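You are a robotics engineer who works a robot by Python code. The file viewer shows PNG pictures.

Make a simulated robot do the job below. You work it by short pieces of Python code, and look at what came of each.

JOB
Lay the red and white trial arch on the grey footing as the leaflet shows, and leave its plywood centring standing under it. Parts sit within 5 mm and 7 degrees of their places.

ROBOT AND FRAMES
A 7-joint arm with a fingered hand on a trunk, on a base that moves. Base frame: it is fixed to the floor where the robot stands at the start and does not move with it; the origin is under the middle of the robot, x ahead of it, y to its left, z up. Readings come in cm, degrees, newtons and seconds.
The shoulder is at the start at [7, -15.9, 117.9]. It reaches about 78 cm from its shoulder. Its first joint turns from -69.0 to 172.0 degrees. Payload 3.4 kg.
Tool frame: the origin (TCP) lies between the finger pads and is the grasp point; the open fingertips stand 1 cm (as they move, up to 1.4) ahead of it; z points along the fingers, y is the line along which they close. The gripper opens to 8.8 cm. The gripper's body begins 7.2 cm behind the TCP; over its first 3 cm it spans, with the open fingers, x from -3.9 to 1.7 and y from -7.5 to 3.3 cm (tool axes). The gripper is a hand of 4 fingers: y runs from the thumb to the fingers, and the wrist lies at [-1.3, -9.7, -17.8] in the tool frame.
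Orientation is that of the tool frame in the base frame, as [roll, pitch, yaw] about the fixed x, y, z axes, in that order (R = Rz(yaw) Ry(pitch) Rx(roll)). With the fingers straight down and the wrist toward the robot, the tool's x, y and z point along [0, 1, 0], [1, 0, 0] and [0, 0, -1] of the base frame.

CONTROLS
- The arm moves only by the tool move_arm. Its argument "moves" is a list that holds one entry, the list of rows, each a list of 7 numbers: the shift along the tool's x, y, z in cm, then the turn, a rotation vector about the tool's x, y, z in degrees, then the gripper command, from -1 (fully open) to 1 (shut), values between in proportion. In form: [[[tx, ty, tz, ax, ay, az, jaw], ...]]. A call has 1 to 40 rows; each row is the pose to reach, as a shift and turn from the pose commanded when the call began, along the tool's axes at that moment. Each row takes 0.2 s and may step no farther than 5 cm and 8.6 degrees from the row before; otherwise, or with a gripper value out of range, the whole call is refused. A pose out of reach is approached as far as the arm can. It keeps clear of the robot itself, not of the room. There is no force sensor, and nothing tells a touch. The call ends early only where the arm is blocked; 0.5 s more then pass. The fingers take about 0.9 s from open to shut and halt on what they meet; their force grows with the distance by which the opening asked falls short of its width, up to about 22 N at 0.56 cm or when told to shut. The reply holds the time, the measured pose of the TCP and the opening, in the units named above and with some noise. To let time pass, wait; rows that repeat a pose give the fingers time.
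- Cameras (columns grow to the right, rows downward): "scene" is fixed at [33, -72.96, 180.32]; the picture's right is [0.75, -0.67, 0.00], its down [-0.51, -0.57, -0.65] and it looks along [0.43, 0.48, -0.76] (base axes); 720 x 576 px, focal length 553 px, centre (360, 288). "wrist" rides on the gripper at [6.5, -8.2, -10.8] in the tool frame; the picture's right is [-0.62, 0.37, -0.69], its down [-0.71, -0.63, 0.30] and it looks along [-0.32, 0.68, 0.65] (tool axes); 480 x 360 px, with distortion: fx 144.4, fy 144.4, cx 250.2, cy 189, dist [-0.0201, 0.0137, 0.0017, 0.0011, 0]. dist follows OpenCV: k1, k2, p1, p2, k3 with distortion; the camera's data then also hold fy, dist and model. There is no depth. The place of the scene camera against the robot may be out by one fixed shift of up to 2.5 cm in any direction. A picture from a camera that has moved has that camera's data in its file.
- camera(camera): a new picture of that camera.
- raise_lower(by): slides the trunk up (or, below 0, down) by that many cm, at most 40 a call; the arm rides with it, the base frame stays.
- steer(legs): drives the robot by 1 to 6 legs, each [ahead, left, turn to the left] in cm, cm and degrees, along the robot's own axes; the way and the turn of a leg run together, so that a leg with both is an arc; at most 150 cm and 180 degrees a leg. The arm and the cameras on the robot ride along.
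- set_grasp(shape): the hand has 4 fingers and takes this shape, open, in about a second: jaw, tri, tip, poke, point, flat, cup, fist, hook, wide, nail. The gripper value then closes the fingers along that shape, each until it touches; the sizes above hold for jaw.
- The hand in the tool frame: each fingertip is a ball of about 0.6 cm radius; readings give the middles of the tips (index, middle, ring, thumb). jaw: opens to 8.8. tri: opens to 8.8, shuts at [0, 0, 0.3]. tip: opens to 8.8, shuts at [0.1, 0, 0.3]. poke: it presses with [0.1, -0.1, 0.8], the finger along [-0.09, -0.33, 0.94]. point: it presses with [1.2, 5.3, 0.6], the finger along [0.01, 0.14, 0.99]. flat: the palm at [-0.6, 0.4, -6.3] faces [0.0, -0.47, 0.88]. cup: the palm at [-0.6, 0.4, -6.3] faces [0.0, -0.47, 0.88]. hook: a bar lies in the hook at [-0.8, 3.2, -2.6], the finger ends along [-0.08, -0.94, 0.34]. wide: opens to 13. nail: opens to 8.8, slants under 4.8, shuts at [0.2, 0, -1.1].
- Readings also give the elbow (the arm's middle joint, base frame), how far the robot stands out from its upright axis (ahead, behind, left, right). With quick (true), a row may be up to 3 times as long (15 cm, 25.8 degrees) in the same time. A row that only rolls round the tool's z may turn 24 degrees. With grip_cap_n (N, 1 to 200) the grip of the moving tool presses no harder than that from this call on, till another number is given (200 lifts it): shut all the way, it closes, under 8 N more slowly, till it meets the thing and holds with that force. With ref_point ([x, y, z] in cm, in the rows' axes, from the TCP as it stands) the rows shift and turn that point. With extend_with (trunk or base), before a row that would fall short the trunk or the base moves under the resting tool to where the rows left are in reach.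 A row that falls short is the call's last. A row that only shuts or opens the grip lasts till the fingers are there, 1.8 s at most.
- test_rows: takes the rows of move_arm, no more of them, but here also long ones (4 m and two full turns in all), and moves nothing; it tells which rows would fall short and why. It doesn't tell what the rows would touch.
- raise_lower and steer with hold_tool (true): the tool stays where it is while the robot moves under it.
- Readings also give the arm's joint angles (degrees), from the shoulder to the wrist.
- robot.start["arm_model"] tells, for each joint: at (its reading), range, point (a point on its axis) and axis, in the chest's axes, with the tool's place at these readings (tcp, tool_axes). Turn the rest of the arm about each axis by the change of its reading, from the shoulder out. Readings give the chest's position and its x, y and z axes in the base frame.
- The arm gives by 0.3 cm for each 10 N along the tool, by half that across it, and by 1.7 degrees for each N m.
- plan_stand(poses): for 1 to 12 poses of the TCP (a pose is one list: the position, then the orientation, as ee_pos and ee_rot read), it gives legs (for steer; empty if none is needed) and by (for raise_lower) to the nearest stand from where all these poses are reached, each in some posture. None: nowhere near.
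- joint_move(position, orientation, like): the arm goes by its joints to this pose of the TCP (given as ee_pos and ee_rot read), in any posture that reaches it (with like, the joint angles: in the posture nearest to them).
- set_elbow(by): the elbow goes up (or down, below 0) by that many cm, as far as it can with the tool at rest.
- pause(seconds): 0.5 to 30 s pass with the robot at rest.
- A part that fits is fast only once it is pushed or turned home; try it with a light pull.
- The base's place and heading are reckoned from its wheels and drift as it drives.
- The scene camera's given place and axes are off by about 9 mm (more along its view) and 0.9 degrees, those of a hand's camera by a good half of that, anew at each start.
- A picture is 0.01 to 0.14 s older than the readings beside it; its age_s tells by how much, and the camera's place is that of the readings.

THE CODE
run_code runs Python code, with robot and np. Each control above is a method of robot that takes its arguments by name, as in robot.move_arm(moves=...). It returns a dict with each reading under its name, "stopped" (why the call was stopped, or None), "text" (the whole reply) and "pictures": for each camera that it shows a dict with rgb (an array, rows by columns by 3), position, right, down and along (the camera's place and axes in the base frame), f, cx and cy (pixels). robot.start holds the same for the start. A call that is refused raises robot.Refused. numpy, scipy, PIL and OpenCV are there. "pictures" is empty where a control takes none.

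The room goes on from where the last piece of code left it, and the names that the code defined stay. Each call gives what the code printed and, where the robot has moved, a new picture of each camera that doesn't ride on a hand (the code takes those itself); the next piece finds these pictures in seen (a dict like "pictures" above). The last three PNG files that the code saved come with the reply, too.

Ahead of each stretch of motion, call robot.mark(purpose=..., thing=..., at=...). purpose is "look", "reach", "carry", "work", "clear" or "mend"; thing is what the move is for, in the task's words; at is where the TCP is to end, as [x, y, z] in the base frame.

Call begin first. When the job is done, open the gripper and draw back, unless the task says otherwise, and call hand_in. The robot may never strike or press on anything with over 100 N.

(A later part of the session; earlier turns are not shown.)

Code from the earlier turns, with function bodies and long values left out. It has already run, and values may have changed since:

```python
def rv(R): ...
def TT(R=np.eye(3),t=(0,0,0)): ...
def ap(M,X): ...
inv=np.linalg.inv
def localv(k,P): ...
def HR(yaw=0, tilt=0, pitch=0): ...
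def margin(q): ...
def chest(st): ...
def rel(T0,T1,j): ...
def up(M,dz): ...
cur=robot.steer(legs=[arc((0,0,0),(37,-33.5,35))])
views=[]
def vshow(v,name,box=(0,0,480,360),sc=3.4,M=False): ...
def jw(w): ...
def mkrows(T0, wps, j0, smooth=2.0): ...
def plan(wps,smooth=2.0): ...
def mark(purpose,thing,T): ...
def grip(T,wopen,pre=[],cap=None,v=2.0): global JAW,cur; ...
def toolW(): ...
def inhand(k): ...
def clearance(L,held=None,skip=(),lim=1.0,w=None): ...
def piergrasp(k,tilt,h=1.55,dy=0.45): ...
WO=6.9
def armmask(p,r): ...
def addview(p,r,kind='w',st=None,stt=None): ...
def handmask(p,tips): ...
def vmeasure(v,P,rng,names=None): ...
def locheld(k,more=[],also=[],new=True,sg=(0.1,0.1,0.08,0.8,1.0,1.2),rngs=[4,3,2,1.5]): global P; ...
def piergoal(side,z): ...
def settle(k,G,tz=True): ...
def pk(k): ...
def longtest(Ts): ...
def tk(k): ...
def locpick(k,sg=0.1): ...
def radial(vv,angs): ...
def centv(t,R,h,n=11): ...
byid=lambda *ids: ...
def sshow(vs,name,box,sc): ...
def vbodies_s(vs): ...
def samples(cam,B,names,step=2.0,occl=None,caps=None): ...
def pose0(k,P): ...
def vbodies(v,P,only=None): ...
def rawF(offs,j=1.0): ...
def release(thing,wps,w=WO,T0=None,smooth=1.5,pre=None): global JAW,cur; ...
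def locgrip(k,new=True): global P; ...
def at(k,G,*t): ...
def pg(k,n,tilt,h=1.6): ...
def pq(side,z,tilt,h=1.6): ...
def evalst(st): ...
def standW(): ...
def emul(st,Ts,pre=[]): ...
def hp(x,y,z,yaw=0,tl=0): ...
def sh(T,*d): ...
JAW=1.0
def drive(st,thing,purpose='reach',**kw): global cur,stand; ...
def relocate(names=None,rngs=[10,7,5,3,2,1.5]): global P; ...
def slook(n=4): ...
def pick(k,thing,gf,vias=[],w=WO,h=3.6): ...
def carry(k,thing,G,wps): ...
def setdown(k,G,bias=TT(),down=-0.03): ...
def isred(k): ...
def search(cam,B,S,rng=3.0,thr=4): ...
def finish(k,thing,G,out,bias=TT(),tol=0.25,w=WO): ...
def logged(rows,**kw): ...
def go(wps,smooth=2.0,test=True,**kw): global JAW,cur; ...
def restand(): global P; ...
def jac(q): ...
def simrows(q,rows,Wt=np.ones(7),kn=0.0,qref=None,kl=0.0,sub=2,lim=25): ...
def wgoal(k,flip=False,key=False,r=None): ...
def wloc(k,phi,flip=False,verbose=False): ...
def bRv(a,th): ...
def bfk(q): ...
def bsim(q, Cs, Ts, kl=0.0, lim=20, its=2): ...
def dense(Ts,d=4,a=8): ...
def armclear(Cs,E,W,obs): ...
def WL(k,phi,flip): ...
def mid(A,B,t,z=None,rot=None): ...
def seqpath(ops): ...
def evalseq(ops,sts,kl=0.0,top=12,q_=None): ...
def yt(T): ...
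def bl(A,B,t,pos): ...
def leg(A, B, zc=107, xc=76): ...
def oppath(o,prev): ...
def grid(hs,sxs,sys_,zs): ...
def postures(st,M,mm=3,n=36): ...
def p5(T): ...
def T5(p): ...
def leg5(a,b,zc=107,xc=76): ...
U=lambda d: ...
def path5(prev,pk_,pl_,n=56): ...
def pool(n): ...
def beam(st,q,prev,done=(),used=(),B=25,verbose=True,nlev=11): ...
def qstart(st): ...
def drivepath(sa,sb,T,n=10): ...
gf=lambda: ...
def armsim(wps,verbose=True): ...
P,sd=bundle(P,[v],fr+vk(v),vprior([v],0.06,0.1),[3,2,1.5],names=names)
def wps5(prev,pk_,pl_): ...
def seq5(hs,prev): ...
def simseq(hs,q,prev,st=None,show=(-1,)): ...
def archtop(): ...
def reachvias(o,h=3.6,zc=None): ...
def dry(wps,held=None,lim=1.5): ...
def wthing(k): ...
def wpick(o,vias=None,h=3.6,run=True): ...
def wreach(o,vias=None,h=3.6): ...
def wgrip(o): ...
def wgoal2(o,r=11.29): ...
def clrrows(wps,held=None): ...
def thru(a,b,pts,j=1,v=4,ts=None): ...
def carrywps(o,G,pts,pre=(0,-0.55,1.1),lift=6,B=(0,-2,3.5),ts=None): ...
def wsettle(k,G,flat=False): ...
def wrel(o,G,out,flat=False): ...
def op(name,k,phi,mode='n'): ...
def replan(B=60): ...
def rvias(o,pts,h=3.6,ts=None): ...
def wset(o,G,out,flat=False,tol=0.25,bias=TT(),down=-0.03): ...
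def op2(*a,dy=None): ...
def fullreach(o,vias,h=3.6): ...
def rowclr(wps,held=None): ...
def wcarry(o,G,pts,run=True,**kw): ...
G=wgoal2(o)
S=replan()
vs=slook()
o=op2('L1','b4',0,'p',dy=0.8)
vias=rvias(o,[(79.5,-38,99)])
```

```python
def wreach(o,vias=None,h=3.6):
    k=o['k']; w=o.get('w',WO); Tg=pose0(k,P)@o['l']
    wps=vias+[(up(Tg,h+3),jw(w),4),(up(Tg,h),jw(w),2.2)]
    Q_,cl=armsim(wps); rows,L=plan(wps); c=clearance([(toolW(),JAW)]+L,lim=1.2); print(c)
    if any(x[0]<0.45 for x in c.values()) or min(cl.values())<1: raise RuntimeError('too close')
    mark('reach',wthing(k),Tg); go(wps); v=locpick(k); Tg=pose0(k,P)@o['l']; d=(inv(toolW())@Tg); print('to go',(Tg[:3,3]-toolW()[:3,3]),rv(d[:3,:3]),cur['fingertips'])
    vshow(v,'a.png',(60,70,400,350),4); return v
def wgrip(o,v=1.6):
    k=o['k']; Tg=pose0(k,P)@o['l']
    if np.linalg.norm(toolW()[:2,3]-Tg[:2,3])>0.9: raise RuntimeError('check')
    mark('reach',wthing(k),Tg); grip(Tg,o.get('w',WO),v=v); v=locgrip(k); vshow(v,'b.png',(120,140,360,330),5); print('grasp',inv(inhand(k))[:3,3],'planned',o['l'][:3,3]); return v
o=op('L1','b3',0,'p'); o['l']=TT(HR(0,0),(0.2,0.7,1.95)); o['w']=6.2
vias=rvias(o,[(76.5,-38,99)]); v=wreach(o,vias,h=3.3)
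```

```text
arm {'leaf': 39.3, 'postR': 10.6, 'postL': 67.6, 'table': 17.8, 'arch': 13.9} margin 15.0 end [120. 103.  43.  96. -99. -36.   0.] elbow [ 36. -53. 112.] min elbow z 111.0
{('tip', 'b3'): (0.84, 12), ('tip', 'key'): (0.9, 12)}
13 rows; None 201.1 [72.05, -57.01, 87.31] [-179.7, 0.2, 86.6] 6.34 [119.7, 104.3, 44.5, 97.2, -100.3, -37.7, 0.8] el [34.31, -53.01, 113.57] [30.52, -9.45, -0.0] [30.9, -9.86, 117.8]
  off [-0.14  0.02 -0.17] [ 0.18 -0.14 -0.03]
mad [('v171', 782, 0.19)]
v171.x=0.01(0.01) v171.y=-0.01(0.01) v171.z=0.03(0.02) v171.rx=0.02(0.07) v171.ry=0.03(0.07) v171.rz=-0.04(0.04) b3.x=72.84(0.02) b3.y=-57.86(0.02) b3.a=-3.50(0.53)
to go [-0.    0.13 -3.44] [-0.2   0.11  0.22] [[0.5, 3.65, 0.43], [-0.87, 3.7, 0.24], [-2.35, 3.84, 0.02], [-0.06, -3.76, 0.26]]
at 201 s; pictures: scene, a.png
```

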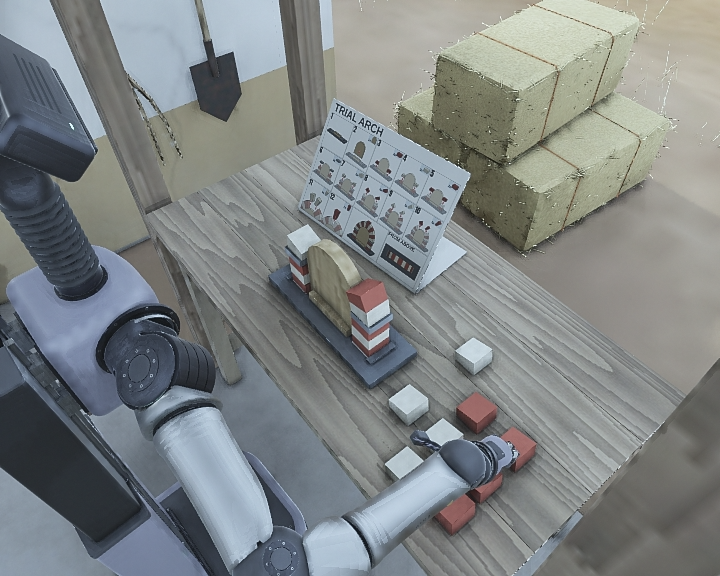

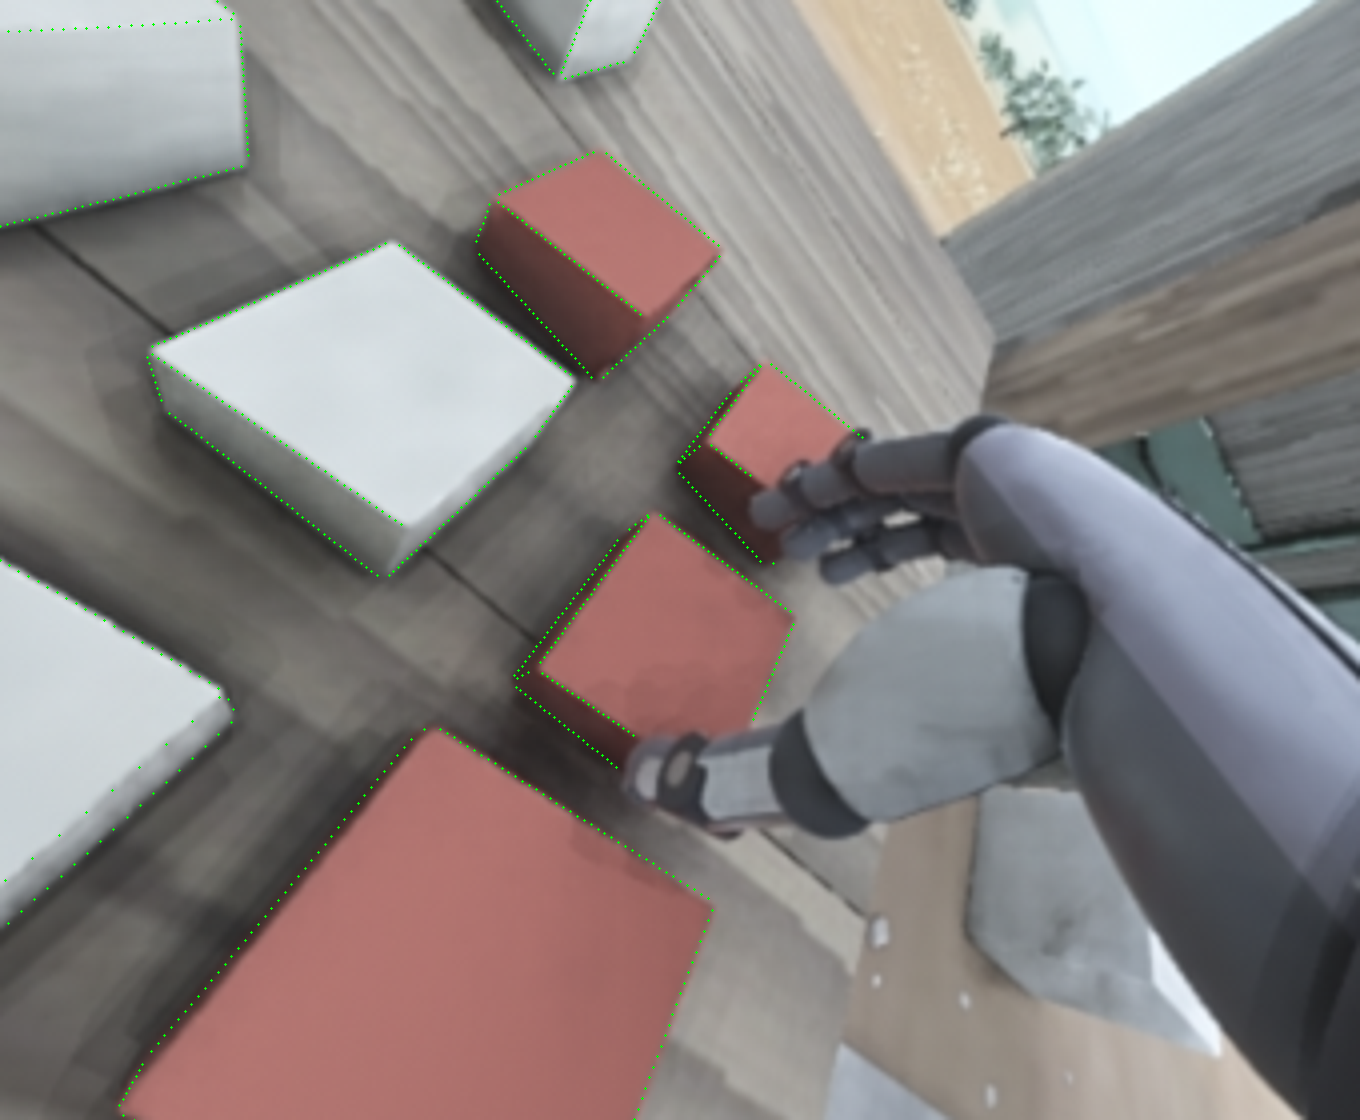

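```python
o['l']=TT(HR(0,0),(0.13,0.7,1.95)); v=wgrip(o,v=1.2); G=wgoal2(o)
wcarry(o,G,[(74,-42,97),(76,-27,105.5),(78,-13,107),(79.5,-2,106)],run=False,lift=5.5,B=(0,-2.6,3.8))
```

```text
None 204.1 [71.9, -56.85, 83.79] [-179.6, 0.2, 86.6] 4.97 [118.2, 100.5, 37.3, 94.4, -99.7, -28.8, 2.6] el [35.46, -53.03, 114.41] [30.52, -9.45, -0.0] [30.9, -9.87, 117.8]
[[0.45, 3.05, 0.3], [-1.03, 3.01, 0.32], [-2.26, 3.06, -0.01], [-0.02, -3.24, 0.23]]
  off [ 0.09 -0.03  0.09] [ 0.18 -0.09 -0.24]
mad [('v172', 798, 0.23)]
v172.x=0.01(0.01) v172.y=-0.04(0.01) v172.z=0.04(0.02) v172.rx=0.15(0.06) v172.ry=0.03(0.08) v172.rz=-0.07(0.04) b3h.x=-0.05(0.05) b3h.y=0.01(0.03) b3h.z=-0.01(0.04) b3h.rx=0.07(0.36) b3h.ry=0.18(0.46) b3h.rz=-1.26(0.49)
grasp [0.08 0.78 1.83] planned [0.13 0.7  1.95]
arm {'leaf': 19.0, 'postR': 10.7, 'postL': 50.7, 'table': 15.0, 'arch': 4.0} margin 16.0 end [  99.    6.   74.   54.  -37.  -97. -137.] elbow [ 66. -26. 119.] min elbow z 111.0
th>key 0.3 | th>key 0.7 | ti>key 1.1 | HE>key 2.0 | HE>a6 2.5 | HE>a5 3.9 | - | - | - | - | - | - | - | HE>a3 3.8 | ti>b2 2.5 | HE>b2 2.2 | HE>b2 2.5 | HE>b2 2.8 | - | HE>c 3.6 | HE>c 3.6 | HE>c 3.3 | HE>c 3.3 | HE>c 3.8 | - | HE>c 3.1 | HE>c 1.9 | HE>c 1.1 | HE>c 0.8
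(29, "would fall short: row 27, 28, 29 (row 27: the arm would meet the robot's body; short by 0.2 cm and 36.0 degrees; another posture of the arm reaches th")
Traceback (most recent call last):
  File "code115", line 2, in <module>
    wcarry(o,G,[(74,-42,97),(76,-27,105.5),(78,-13,107),(79.5,-2,106)],run=False,lift=5.5,B=(0,-2.6,3.8))
    ~~~~~~^^^^^^^^^^^^^^^^^^^^^^^^^^^^^^^^^^^^^^^^^^^^^^^^^^^^^^^^^^^^^^^^^^^^^^^^^^^^^^^^^^^^^^^^^^^^^^^
  File "code110", line 9, in wcarry
    if c[4:-3].min()<1.5 or c.min()<0.4 or min(cl.values())<1: raise RuntimeError('too close')
                                                               ^^^^^^^^^^^^^^^^^^^^^^^^^^^^^^^
RuntimeError: too close
at 204 s; pictures: scene, b.png
```

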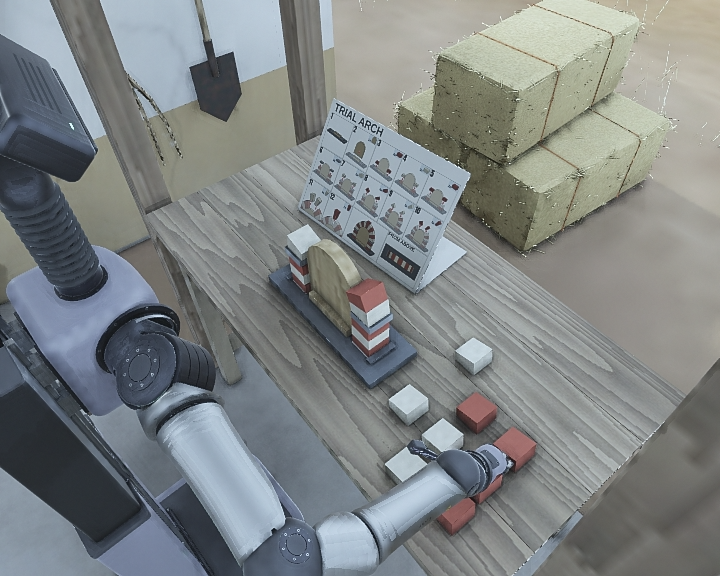

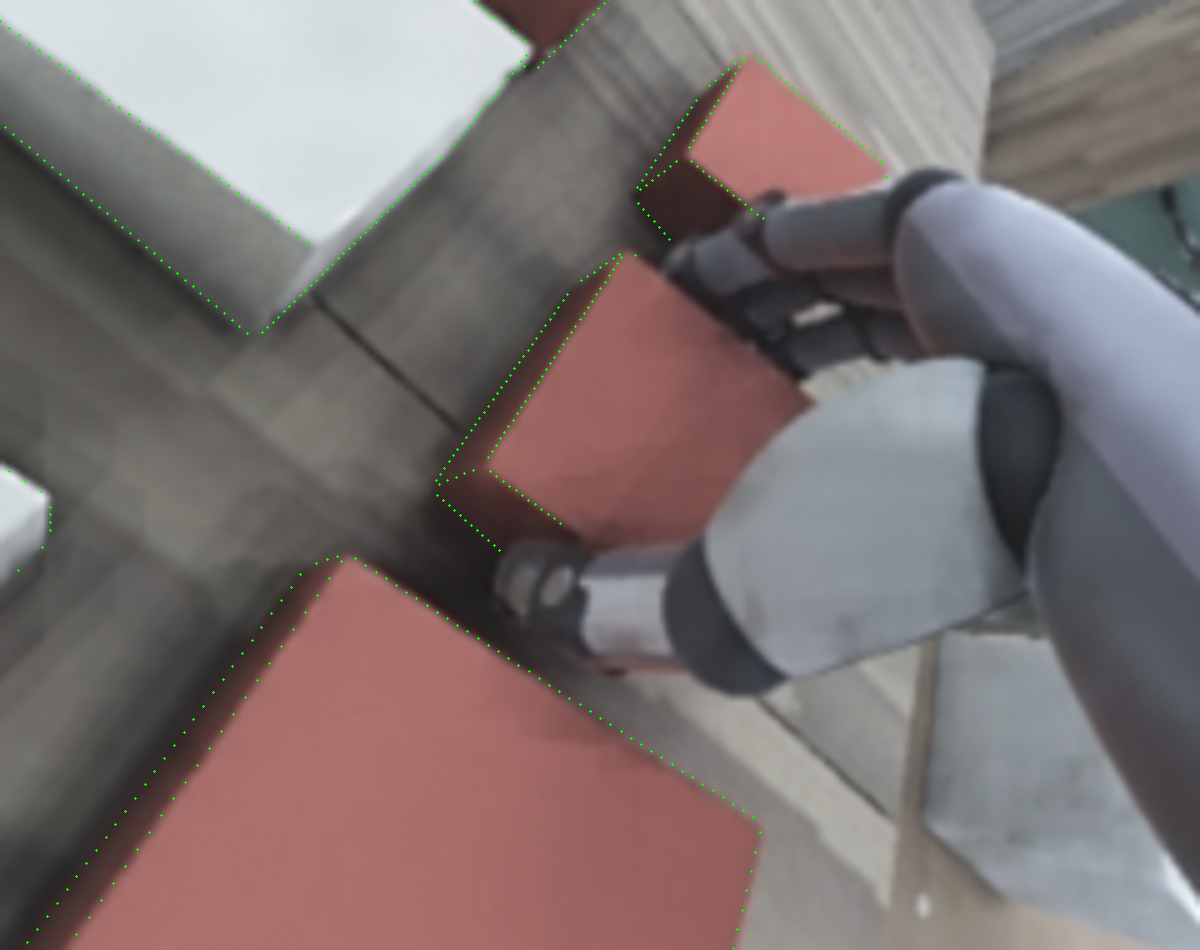

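```python
def ftest(wps):
    rows,L=plan(wps); return robot.test_rows(moves=[rows])['text'].split('\n')[0]
wps=carrywps(o,G,[(74,-42,97),(76,-27,105.5),(78,-13,107),(79.5,-2,106)],lift=5.5,B=(0,-2.6,3.8))
Q_,cl=armsim(wps); rows,L=plan(wps); print(np.c_[np.array([p5(T) for T,j in L]),Q_].round(0)[14:]); print(ftest(wps))
for pts,ts,B in (([(74,-42,97),(76,-27,105.5),(78,-13,107),(79.5,-2,106)],[0.3,0.6,0.85,1.0],(0,-2.6,3.8)),
               ([(74,-42,97),(76,-27,105.5),(78,-13,107),(79.5,-2,106)],[0.1,0.3,0.55,0.8],(0,-2.6,3.8)),
               ([(80,-42,97),(84,-27,105.5),(83,-13,106),(80.5,-2,105)],None,(0,-2.6,3.8)),
               ([(70,-42,95),(67,-27,99),(67,-13,101),(72,-1,103)],None,(0,-2.6,3.8))):
    wps=carrywps(o,G,pts,lift=5.5,B=B,ts=ts); armsim(wps); print(ftest(wps))
```

```text
arm {'leaf': 19.0, 'postR': 10.7, 'postL': 50.7, 'table': 15.0, 'arch': 4.0} margin 16.0 end [  99.    6.   74.   54.  -37.  -97. -137.] elbow [ 66. -26. 119.] min elbow z 111.0
[[  76.  -28.  105.   91.   -9.  127.   71.   59.  107.  -48.  -66.  -67.]
 [  76.  -26.  106.   99.   -9.  125.   66.   61.  104.  -44.  -68.  -73.]
 [  77.  -23.  106.  107.  -10.  123.   60.   63.  102.  -40.  -69.  -79.]
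 [  77.  -20.  106.  115.  -11.  121.   54.   65.   98.  -37.  -71.  -85.]
 [  77.  -17.  107.  123.  -12.  118.   47.   68.   94.  -35.  -73.  -90.]
 [  78.  -14.  107.  131.  -12.  116.   41.   70.   89.  -33.  -76.  -96.]
 [  78.  -11.  107.  139.  -13.  114.   34.   72.   84.  -32.  -80. -102.]
 [  79.   -9.  107.  147.  -14.  111.   27.   74.   77.  -31.  -84. -108.]
 [  79.   -6.  106.  155.  -14.  109.   19.   75.   69.  -31.  -89. -114.]
 [  79.   -3.  106.  163.  -15.  106.   12.   76.   60.  -32.  -94. -121.]
 [  79.   -2.  104.  171.  -16.  104.    6.   76.   54.  -33.  -98. -128.]
 [  79.   -1.  102.  177.  -16.  101.    4.   75.   52.  -35.  -99. -134.]
 [  79.   -2.  100.  178.  -16.  100.    4.   75.   53.  -37.  -99. -136.]
 [  79.   -2.   99.  178.  -16.   99.    5.   74.   54.  -37.  -98. -137.]
 [  79.   -2.   99.  178.  -16.   99.    6.   74.   54.  -37.  -97. -137.]]
would fall short: row 27, 28, 29 (row 27: the arm would meet the robot's body; short by 0.2 cm and 36.0 degrees; another posture of the arm reaches the last pose; with extend_with the robot looks for a place from which the rows are in reach)
arm {'leaf': 19.0, 'postR': 10.7, 'postL': 50.6, 'table': 15.0, 'arch': 4.1} margin 12.0 end [ 100.    5.   72.   54.  -36.  -97. -138.] elbow [ 66. -26. 119.] min elbow z 111.0
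would fall short: row 26, 27, 28, 29, 30 (row 26: the arm would meet the robot's body; short by 0.3 cm and 36.0 degrees; another posture of the arm reaches the last pose; with extend_with the robot looks for a place from which the rows are in reach)
arm {'leaf': 19.0, 'postR': 10.7, 'postL': 50.7, 'table': 15.0, 'arch': 3.6} margin 13.0 end [  94.    7.   84.   54.  -46. -100. -134.] elbow [ 67. -26. 117.] min elbow z 111.0
would fall short: row 29, 30, 31 (row 29: the arm would meet the robot's body; short by 0.2 cm and 37.0 degrees; another posture of the arm reaches the last pose; with extend_with the robot looks for a place from which the rows are in reach)
arm {'leaf': 19.0, 'postR': 10.7, 'postL': 50.8, 'table': 15.0, 'arch': 4.1} margin 15.0 end [  99.    6.   74.   54.  -37.  -97. -137.] elbow [ 66. -26. 119.] min elbow z 111.0
would fall short: row 27, 28, 29 (row 27: the arm would meet the robot's body; short by 0.2 cm and 36.0 degrees; another posture of the arm reaches the last pose; with extend_with the robot looks for a place from which the rows are in reach)
arm {'leaf': 19.0, 'postR': 10.7, 'postL': 50.3, 'table': 15.0, 'arch': 4.0} margin 13.0 end [  98.    6.   76.   54.  -39.  -98. -136.] elbow [ 66. -26. 119.] min elbow z 110.0
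would fall short: row 27, 28, 29 (row 27: the arm would meet the robot's body; short by 0.2 cm and 37.0 degrees; another posture of the arm reaches the last pose; with extend_with the robot looks for a place from which the rows are in reach)
at 204 s; pictures: scene
```

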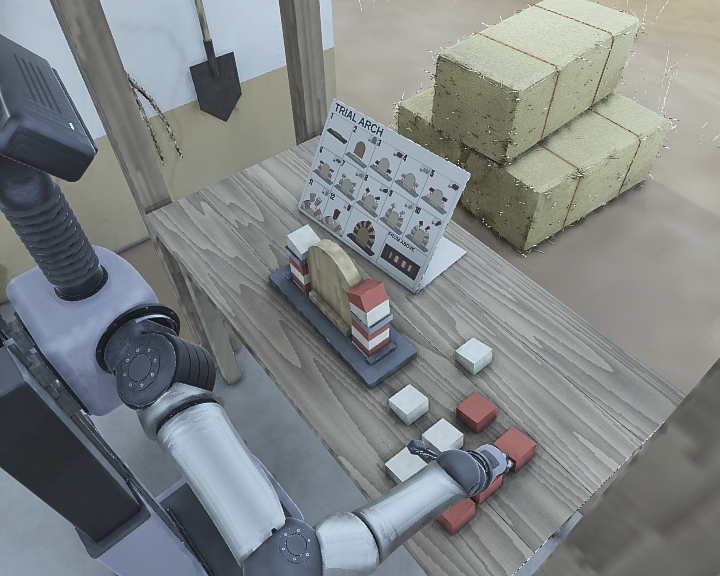

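```python
wps=carrywps(o,G,[(74,-42,97),(76,-27,105.5),(78,-13,107),(79.5,-2,106)],lift=5.5,B=(0,-2.6,3.8)); Ts=[w[0] for w in wps]+[at(o['k'],G,0,0,0)]
print('long',longtest(Ts))
s0=standW()
def qend(st,Ts):
    C=chest(st); X=C@inv(chest(standW())); return bsim(np.array(cur['joint angles'])[None],C[None],dense([X@toolW()]+Ts))[0][-1,0].round(0)
rows,L=plan(wps); D=[T for T,j in L][2:]
for d in((0,0,0,0),(0,1,0,0),(0,2,0,0),(0,4,0,0),(2,0,0,0),(4,0,0,0),(0,0,0,3),(0,0,0,-3),(0,0,5,0),(0,0,-5,0),(0,-2,0,0),(-2,0,0,0)):
    st=s0+np.array(d); print(d,qend(st,D),emul(st,D)[:110])
```

```text
long would fall short: row 7, 8, 9 (row 7: the arm would meet the robot's body; short by 0.5 cm and 38.0 degrees; another posture of the arm reaches the last pose; with extend_with the robot looks for a place from which the rows are in reach)
(0, 0, 0, 0) [  98.    6.   74.   54.  -38.  -97. -137.] would fall short: row 25, 26, 27 (row 25: the arm would meet the robot's body; short by 0.2 cm and 37.0 degree
(0, 1, 0, 0) [  99.    8.   74.   56.  -38.  -97. -137.] would fall short: row 25, 26, 27 (row 25: the arm would meet the robot's body; short by 0.2 cm and 33.0 degree
(0, 2, 0, 0) [  99.    9.   73.   58.  -37.  -97. -138.] would fall short: row 25, 26, 27 (row 25: the arm would meet the robot's body; short by 0.1 cm and 30.0 degree
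(0, 4, 0, 0) [ 100.   13.   72.   61.  -37.  -97. -139.] would fall short: row 25, 26, 27 (row 25: the arm would meet the robot's body; short by 0.1 cm and 22.0 degree
(2, 0, 0, 0) [  99.   10.   76.   63.  -38.  -94. -133.] would fall short: row 25, 26, 27 (row 25: the arm would meet the robot's body; short by 0.2 cm and 37.0 degree
(4, 0, 0, 0) [  99.   13.   76.   71.  -39.  -91. -130.] would fall short: row 25, 26, 27 (row 25: the arm would meet the robot's body; short by 0.2 cm and 39.0 degree
(0, 0, 0, 3) [  96.    5.   72.   54.  -38.  -95. -139.] would fall short: row 25, 26, 27 (row 25: the arm would meet the robot's body; short by 0.2 cm and 36.0 degree
(0, 0, 0, -3) [ 101.    6.   77.   54.  -37. -100. -135.] would fall short: row 25, 26, 27 (row 25: the arm would meet the robot's body; short by 0.2 cm and 37.0 degree
(0, 0, 5, 0) [  99.   15.   75.   62.  -39.  -95. -134.] every row is in reach
(0, 0, -5, 0) [  97.   -4.   74.   45.  -37. -101. -140.] would fall short: row 24, 25, 26, 27 (row 24: the arm would meet the robot's body; short by 0.5 cm and 76.0 de
(0, -2, 0, 0) [  97.    2.   76.   50.  -38.  -98. -136.] would fall short: row 25, 26, 27 (row 25: the arm would meet the robot's body; short by 0.2 cm and 43.0 degree
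(-2, 0, 0, 0) [  97.    0.   73.   42.  -37. -102. -142.] would fall short: row 25, 26, 27 (row 25: the arm would meet the robot's body; short by 0.3 cm and 50.0 degree
at 204 s; pictures: scene
```

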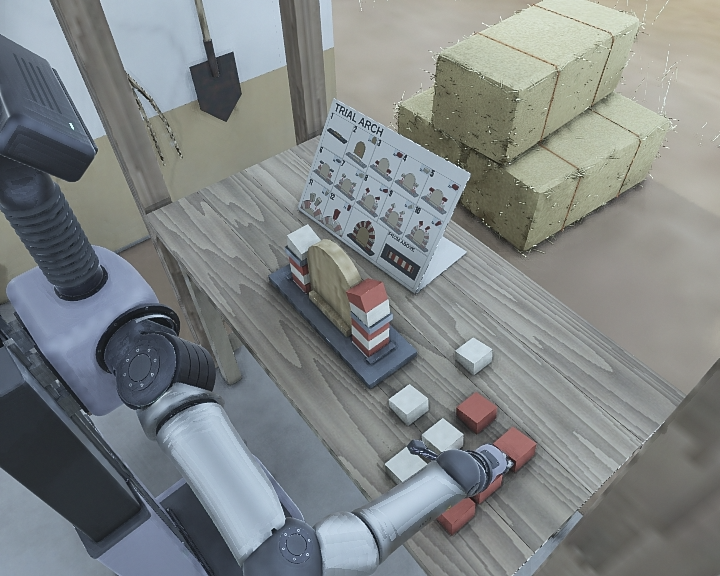

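```python
Tf=at(o['k'],G,0,-2.6,3.8); Te=at(o['k'],G,0,0,0); e5=p5(Tf)
def probe(Ts,st=None):
    st=standW() if st is None else st; C=chest(st); X=C@inv(chest(standW()))
    Q_,E_,W_,ER_=bsim(np.array(cur['joint angles'])[None],C[None],dense([X@toolW()]+Ts)); i=Q_[-8:,0,1].argmin()-8
    print(Q_[i,0].round(0),Q_[-1,0].round(0),E_[-1,0].round(0),'m',margin(Q_).min().round(0),emul(st,Ts)[:100])
A=up(toolW(),8)
for mids in ([hp(79,0,106,0,-5),hp(79,0,106,90,-10)],[hp(79,0,106,0,-25),hp(79,0,106,90,-10)],[hp(72,5,106,0,-5),hp(75,0,106,90,-10)],[hp(88,-30,106,-20,0),hp(79,-15,106,60,-10)],[hp(70,-35,106,100,0),hp(75,-20,106,170,-10)],[hp(90,-35,95,60,0),hp(88,-15,106,120,-10)],[hp(75,-35,106,0,-40),hp(75,-10,106,90,-40)],[hp(75,-35,100,0,30),hp(75,-10,106,90,30)]):
    probe([A]+mids+[Tf,Te])
for h in(2,3,4,6,8): probe([A,hp(76,-27,105,90,-8),hp(79,-10,107,140,-12),Tf,Te],s0+[0,0,h,0])
```

```text
[  91.    4.   97.   51.  -55. -108. -128.] [  87.    7.   95.   55.  -58. -104. -131.] [ 67. -26. 114.] m 7.0 would fall short: row 4, 5 (row 4: the arm would meet the robot's body; short by 0.6 cm and 39.0 deg
[  90.    3.   99.   51.  -57. -108. -128.] [  86.    7.   97.   55.  -59. -105. -130.] [ 67. -26. 114.] m 7.0 would fall short: row 4, 5 (row 4: the arm would meet the robot's body; short by 0.6 cm and 39.0 deg
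[  91.    4.   97.   51.  -56. -108. -128.] [  87.    7.   96.   55.  -58. -104. -131.] [ 67. -26. 114.] m 3.0 would fall short: row 4, 5 (row 4: the arm would meet the robot's body; short by 0.9 cm and 39.0 deg
[  95.    4.   89.   51.  -48. -105. -131.] [  91.    7.   87.   55.  -50. -101. -133.] [ 67. -26. 116.] m 10.0 would fall short: row 4, 5 (row 4: the arm would meet the robot's body; short by 1.9 cm and 32.0 deg
[ 102.    3.   73.   51.  -34. -100. -136.] [  99.    6.   71.   55.  -36.  -96. -139.] [ 66. -26. 119.] m 12.0 would fall short: row 4, 5 (row 4: the arm would meet the robot's body; short by 1.8 cm and 32.0 deg
[ 100.    3.   77.   51.  -37. -101. -135.] [  97.    6.   75.   55.  -40.  -97. -137.] [ 67. -26. 118.] m 14.0 would fall short: row 4, 5 (row 4: the arm would meet the robot's body; short by 1.9 cm and 33.0 deg
[  98.    4.   83.   51.  -42. -103. -133.] [  94.    7.   81.   55.  -45.  -99. -135.] [ 67. -26. 117.] m 0.0 would fall short: row 4, 5 (row 4: the arm would meet the robot's body; short by 1.5 cm and 39.0 deg
[  97.    4.   84.   51.  -43. -103. -133.] [  94.    7.   82.   55.  -45.  -99. -135.] [ 67. -26. 117.] m 12.0 would fall short: row 4, 5 (row 4: the arm would meet the robot's body; short by 1.2 cm and 30.0 deg
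[ 101.    7.   76.   54.  -37. -100. -134.] [  97.   10.   74.   58.  -39.  -95. -136.] [ 67. -26. 118.] m 15.0 every row is in reach
[ 101.    9.   76.   56.  -37.  -99. -133.] [  98.   12.   74.   59.  -39.  -95. -136.] [ 67. -27. 118.] m 16.0 every row is in reach
[ 101.   10.   76.   57.  -37.  -98. -133.] [  98.   13.   74.   61.  -39.  -94. -136.] [ 68. -27. 118.] m 17.0 every row is in reach
[ 102.   14.   76.   60.  -37.  -98. -132.] [  98.   17.   74.   64.  -40.  -94. -135.] [ 68. -27. 119.] m 17.0 every row is in reach
[ 102.   18.   76.   63.  -37.  -97. -131.] [  98.   20.   74.   66.  -40.  -93. -134.] [ 68. -28. 119.] m 18.0 every row is in reach
at 204 s; pictures: scene
```

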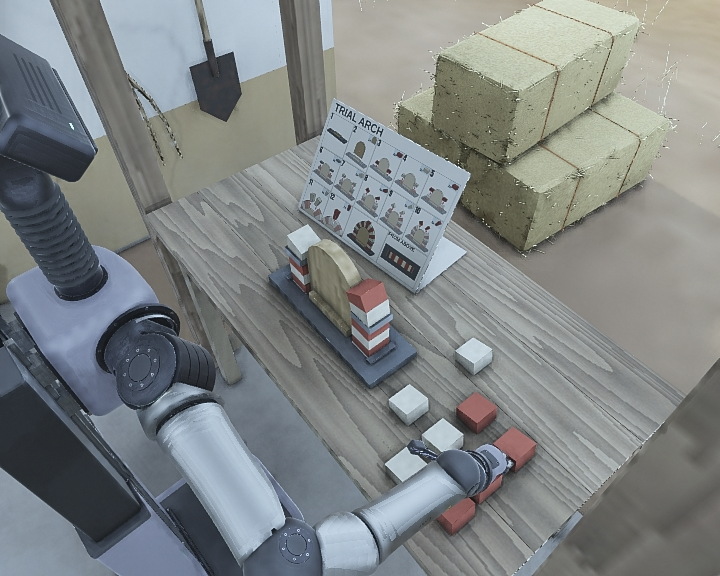

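```python
def unwrap(rows):
    prev=np.zeros(3); out=[]
    for r in rows:
        x=np.array(r[3:6]); n=np.linalg.norm(x)
        if n>1e-6:
            y=x*(1-360/n)
            if np.linalg.norm(y-prev)<np.linalg.norm(x-prev): x=y
        out.append(list(r[:3])+[float(a) for a in x]+[r[6]]); prev=x
    return out
def plan(wps,smooth=2.0):
    T0=toolW(); L=mkrows(T0,wps,JAW,smooth); return unwrap([rel(T0,T,j) for T,j in L]),L
wps=carrywps(o,G,[(74,-42,97),(76,-27,106),(78,-13,107),(79.5,-2,106)],lift=5.5,B=(0,-2.6,3.8))
rows,L=plan(wps); print(np.array(rows)[-7:].round(1)); print(np.linalg.norm(np.diff(np.array(rows)[:,3:6],axis=0),axis=1).max()); print(ftest(wps)); print(ftest(wps+[(Te,1,1)]))
```

```text
[[  51.5    3.   -24.8  -20.1   -4.  -157.3    1. ]
 [  54.1    3.2  -24.2  -22.1   -3.  -165.1    1. ]
 [  55.6    3.2  -22.5  -24.2   -2.  -172.9    1. ]
 [  55.9    3.   -20.2  -25.7   -1.3 -178.     1. ]
 [  55.6    3.   -18.5  -26.1   -1.1 -179.5    1. ]
 [  55.2    3.   -17.4  -26.1   -1.1 -179.5    1. ]
 [  55.     3.   -17.   -26.1   -1.1 -179.5    1. ]]
8.14071826235961
every row is in reach
every row is in reach
at 204 s; pictures: scene
```

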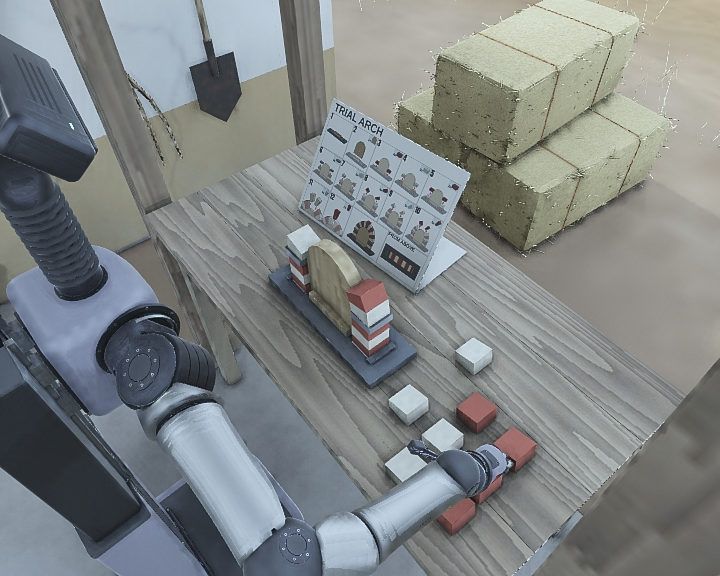

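```python
c=rowclr(wps,o['k']); v=carry(o['k'],wthing(o['k']),G,wps)
```

```text
th>key 0.3 | th>key 0.7 | ti>key 1.1 | HE>key 2.0 | HE>a6 2.5 | HE>a6 3.9 | - | - | - | - | - | - | - | - | ti>b2 2.7 | HE>b2 2.5 | HE>b2 2.7 | HE>b2 3.0 | - | HE>c 3.7 | HE>c 3.6 | HE>c 3.3 | HE>c 3.3 | HE>c 3.8 | - | HE>c 3.1 | HE>c 1.9 | HE>c 1.1 | HE>c 0.8
{('HELD', 'table'): (0.47, 0), ('thumb', 'key'): (0.46, 0), ('HELD', 'c'): (0.76, 27)}
29 rows; None 210.9 [78.46, -2.07, 100.88] [-179.1, 16.7, -92.3] 4.93 [98.5, 5.9, 75.0, 55.0, -38.1, -96.7, -136.0] el [65.61, -25.48, 121.19] [30.52, -9.45, -0.0] [30.87, -9.88, 117.79]
  off [-0.1  -0.29 -0.04] [ 0.35 -0.14  0.41]
mad [('v173', 639, 0.24)]
v173.x=0.12(0.02) v173.y=-0.05(0.02) v173.z=-0.01(0.02) v173.rx=0.05(0.07) v173.ry=0.20(0.10) v173.rz=-0.01(0.06) b3h2.x=-0.00(0.04) b3h2.y=-0.08(0.03) b3h2.z=-0.04(0.05) b3h2.rx=0.95(0.52) b3h2.ry=0.10(0.53) b3h2.rz=-0.53(0.42)
b3 from goal [-0.36 -0.62  1.11] [ 1.    0.49 -0.94]
at 211 s; pictures: scene, a.png
```

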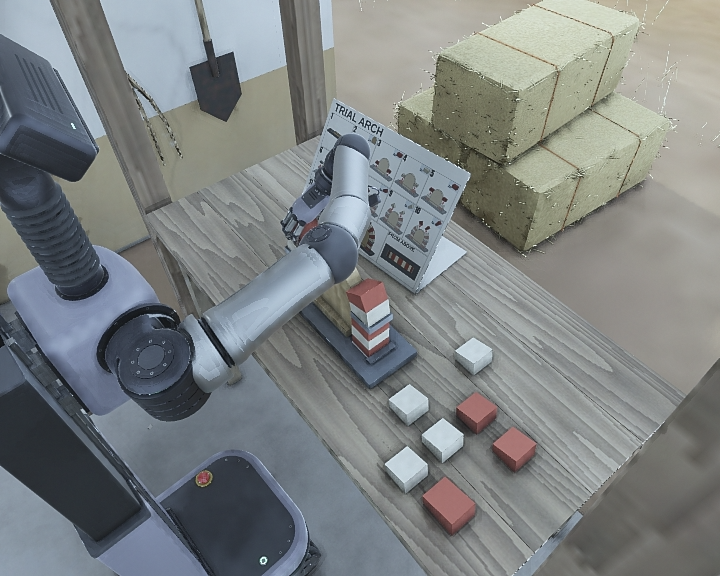

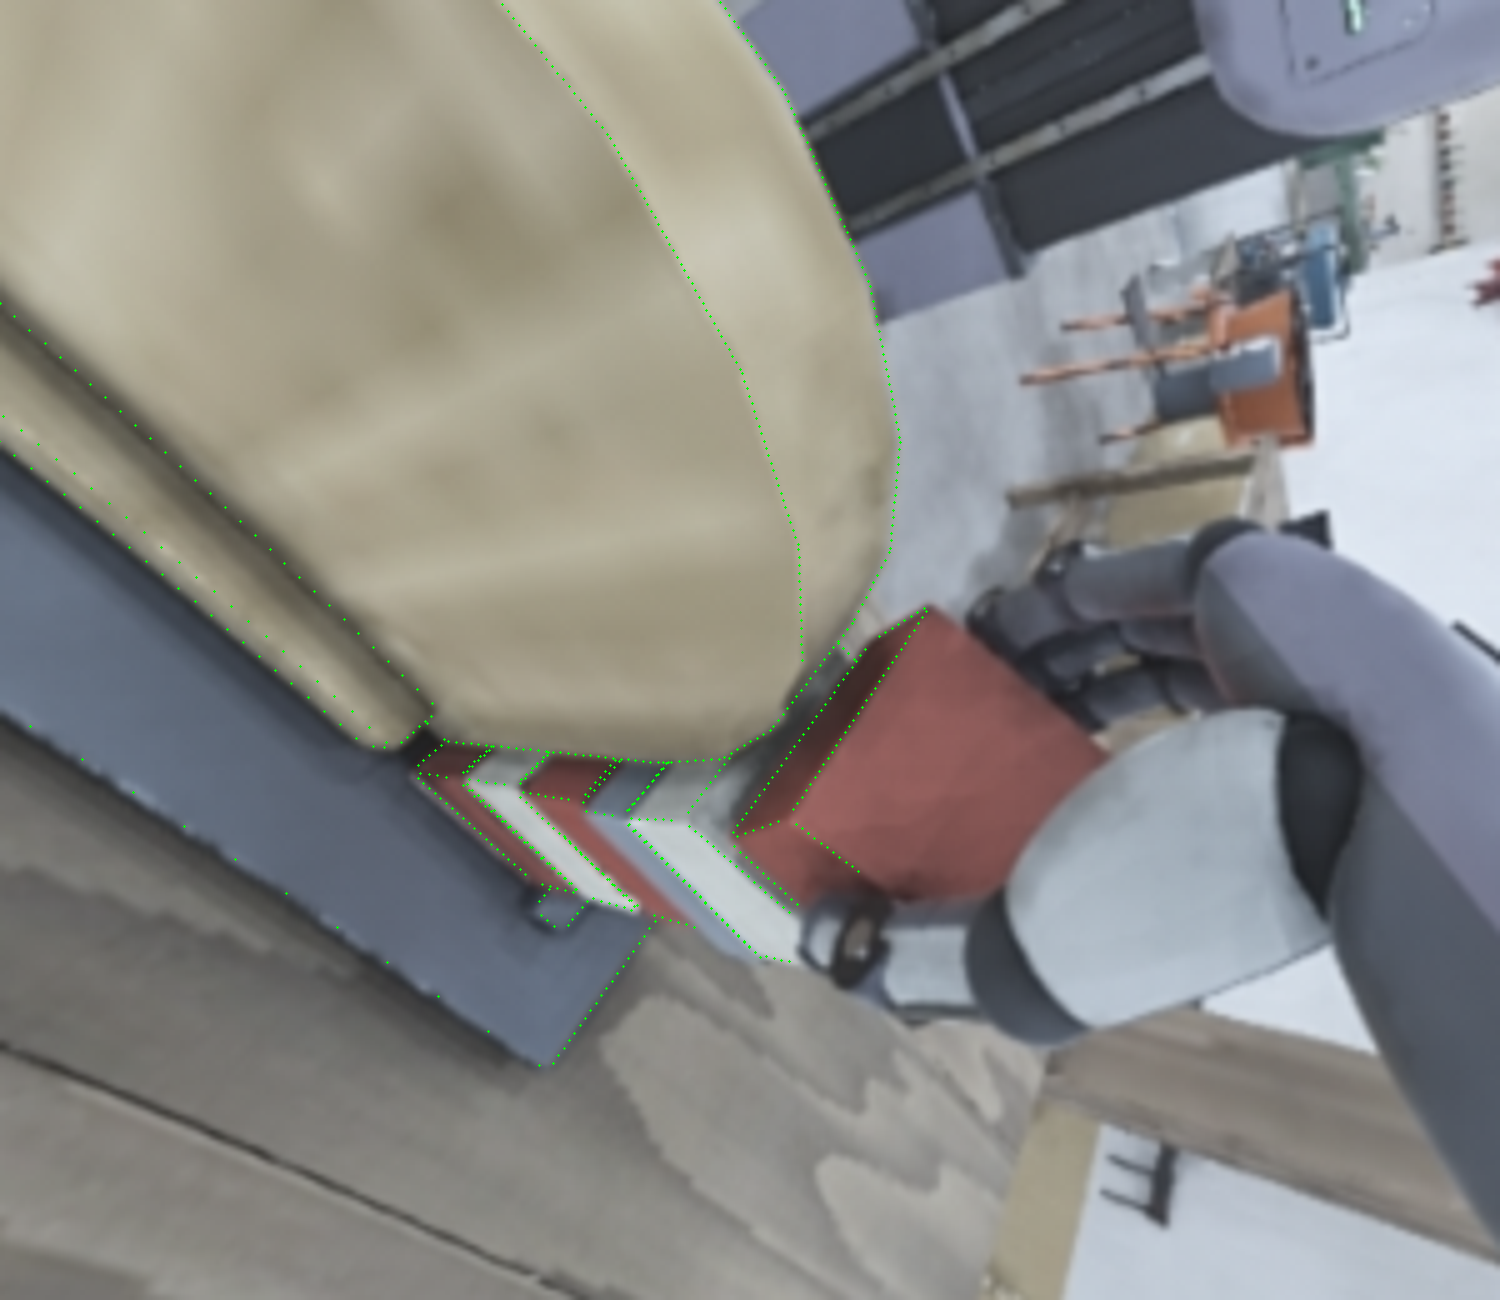

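```python
v=wset(o,G,[((0,0.2,2.2),2.0),((0,0.2,5.5),3)],down=-0.02)
S=replan()
for s in S[1:4]: print('pen %d rows %d m %d'%(s['pen'],s['rows'],s['m']),' '.join('%s:%s,%d%s(%d/%d)'%x for x in s['h']))
```

```text
5 rows; None 212.3 [78.16, -2.34, 99.51] [-179.4, 17.5, -91.2] 4.93 [97.4, 7.0, 74.5, 56.8, -38.5, -95.6, -137.8] el [65.54, -26.16, 120.69] [30.52, -9.45, -0.0] [30.85, -9.83, 117.8]
  off [-0.19  0.09 -0.11] [-0.15  0.03 -0.21]
mad [('v174', 606, 0.25)]
v174.x=0.19(0.02) v174.y=-0.01(0.02) v174.z=0.06(0.02) v174.rx=-0.01(0.07) v174.ry=0.17(0.10) v174.rz=0.00(0.06) b3h3.x=0.02(0.05) b3h3.y=-0.01(0.05) b3h3.z=-0.03(0.05) b3h3.rx=-0.12(0.67) b3h3.ry=0.26(0.60) b3h3.rz=0.59(0.55)
b3 from goal [0.12 0.   0.  ] [0.08 0.11 0.8 ]
clear {}
None 214.7 [77.99, -2.25, 104.86] [-179.4, 17.5, -91.0] 7.0 [102.5, 6.4, 76.2, 55.5, -35.2, -100.1, -135.2] el [65.08, -25.69, 123.27] [30.52, -9.45, -0.0] [30.85, -9.88, 117.79]
mad [('v175', 552, 0.3)]
v175.x=0.08(0.02) v175.y=-0.00(0.02) v175.z=0.16(0.03) v175.rx=-0.02(0.07) v175.ry=0.04(0.11) v175.rz=-0.06(0.06) b3p.x=0.03(0.04) b3p.y=0.01(0.05) b3p.z=-0.09(0.06) b3p.rx=-0.12(0.66) b3p.ry=-0.24(0.66) b3p.rz=0.19(0.72)
b3 from goal [ 0.03  0.01 -0.09] [-0.12 -0.24  0.19]
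(31.4, -9.9, 0.2, 115.6) pen 6 rows 271 m 11 L2:a5,8p(13/4) R2:a2,33n(12/7) R3:b1,12n(16/6) L3:b4,15p(19/6) R4:a6,35n(11/9) L4:a4,28p(14/8) K:key,25p(13/2)
pen 9 rows 271 m 11 L2:a5,8p(13/4) R2:a2,33n(12/7) R3:b1,12n(16/6) L3:b4,15p(19/6) R4:a6,35n(11/9) L4:a4,28p(14/8) K:key,32p(13/1)
pen 103 rows 274 m 6 L2:a5,8p(13/4) R2:a6,33n(13/7) L3:b4,15p(17/6) R3:b1,12n(20/6) L4:a4,28p(15/8) R4:a2,35n(7/9) K:key,32p(6/1)
pen 110 rows 273 m 5 L2:a5,8p(13/4) R2:a6,33n(13/7) L3:b4,15p(17/6) R3:b1,12n(20/6) L4:a4,28p(15/8) R4:a2,35n(7/9) K:key,25p(5/2)
at 215 s; pictures: scene, a.png, b.png
```

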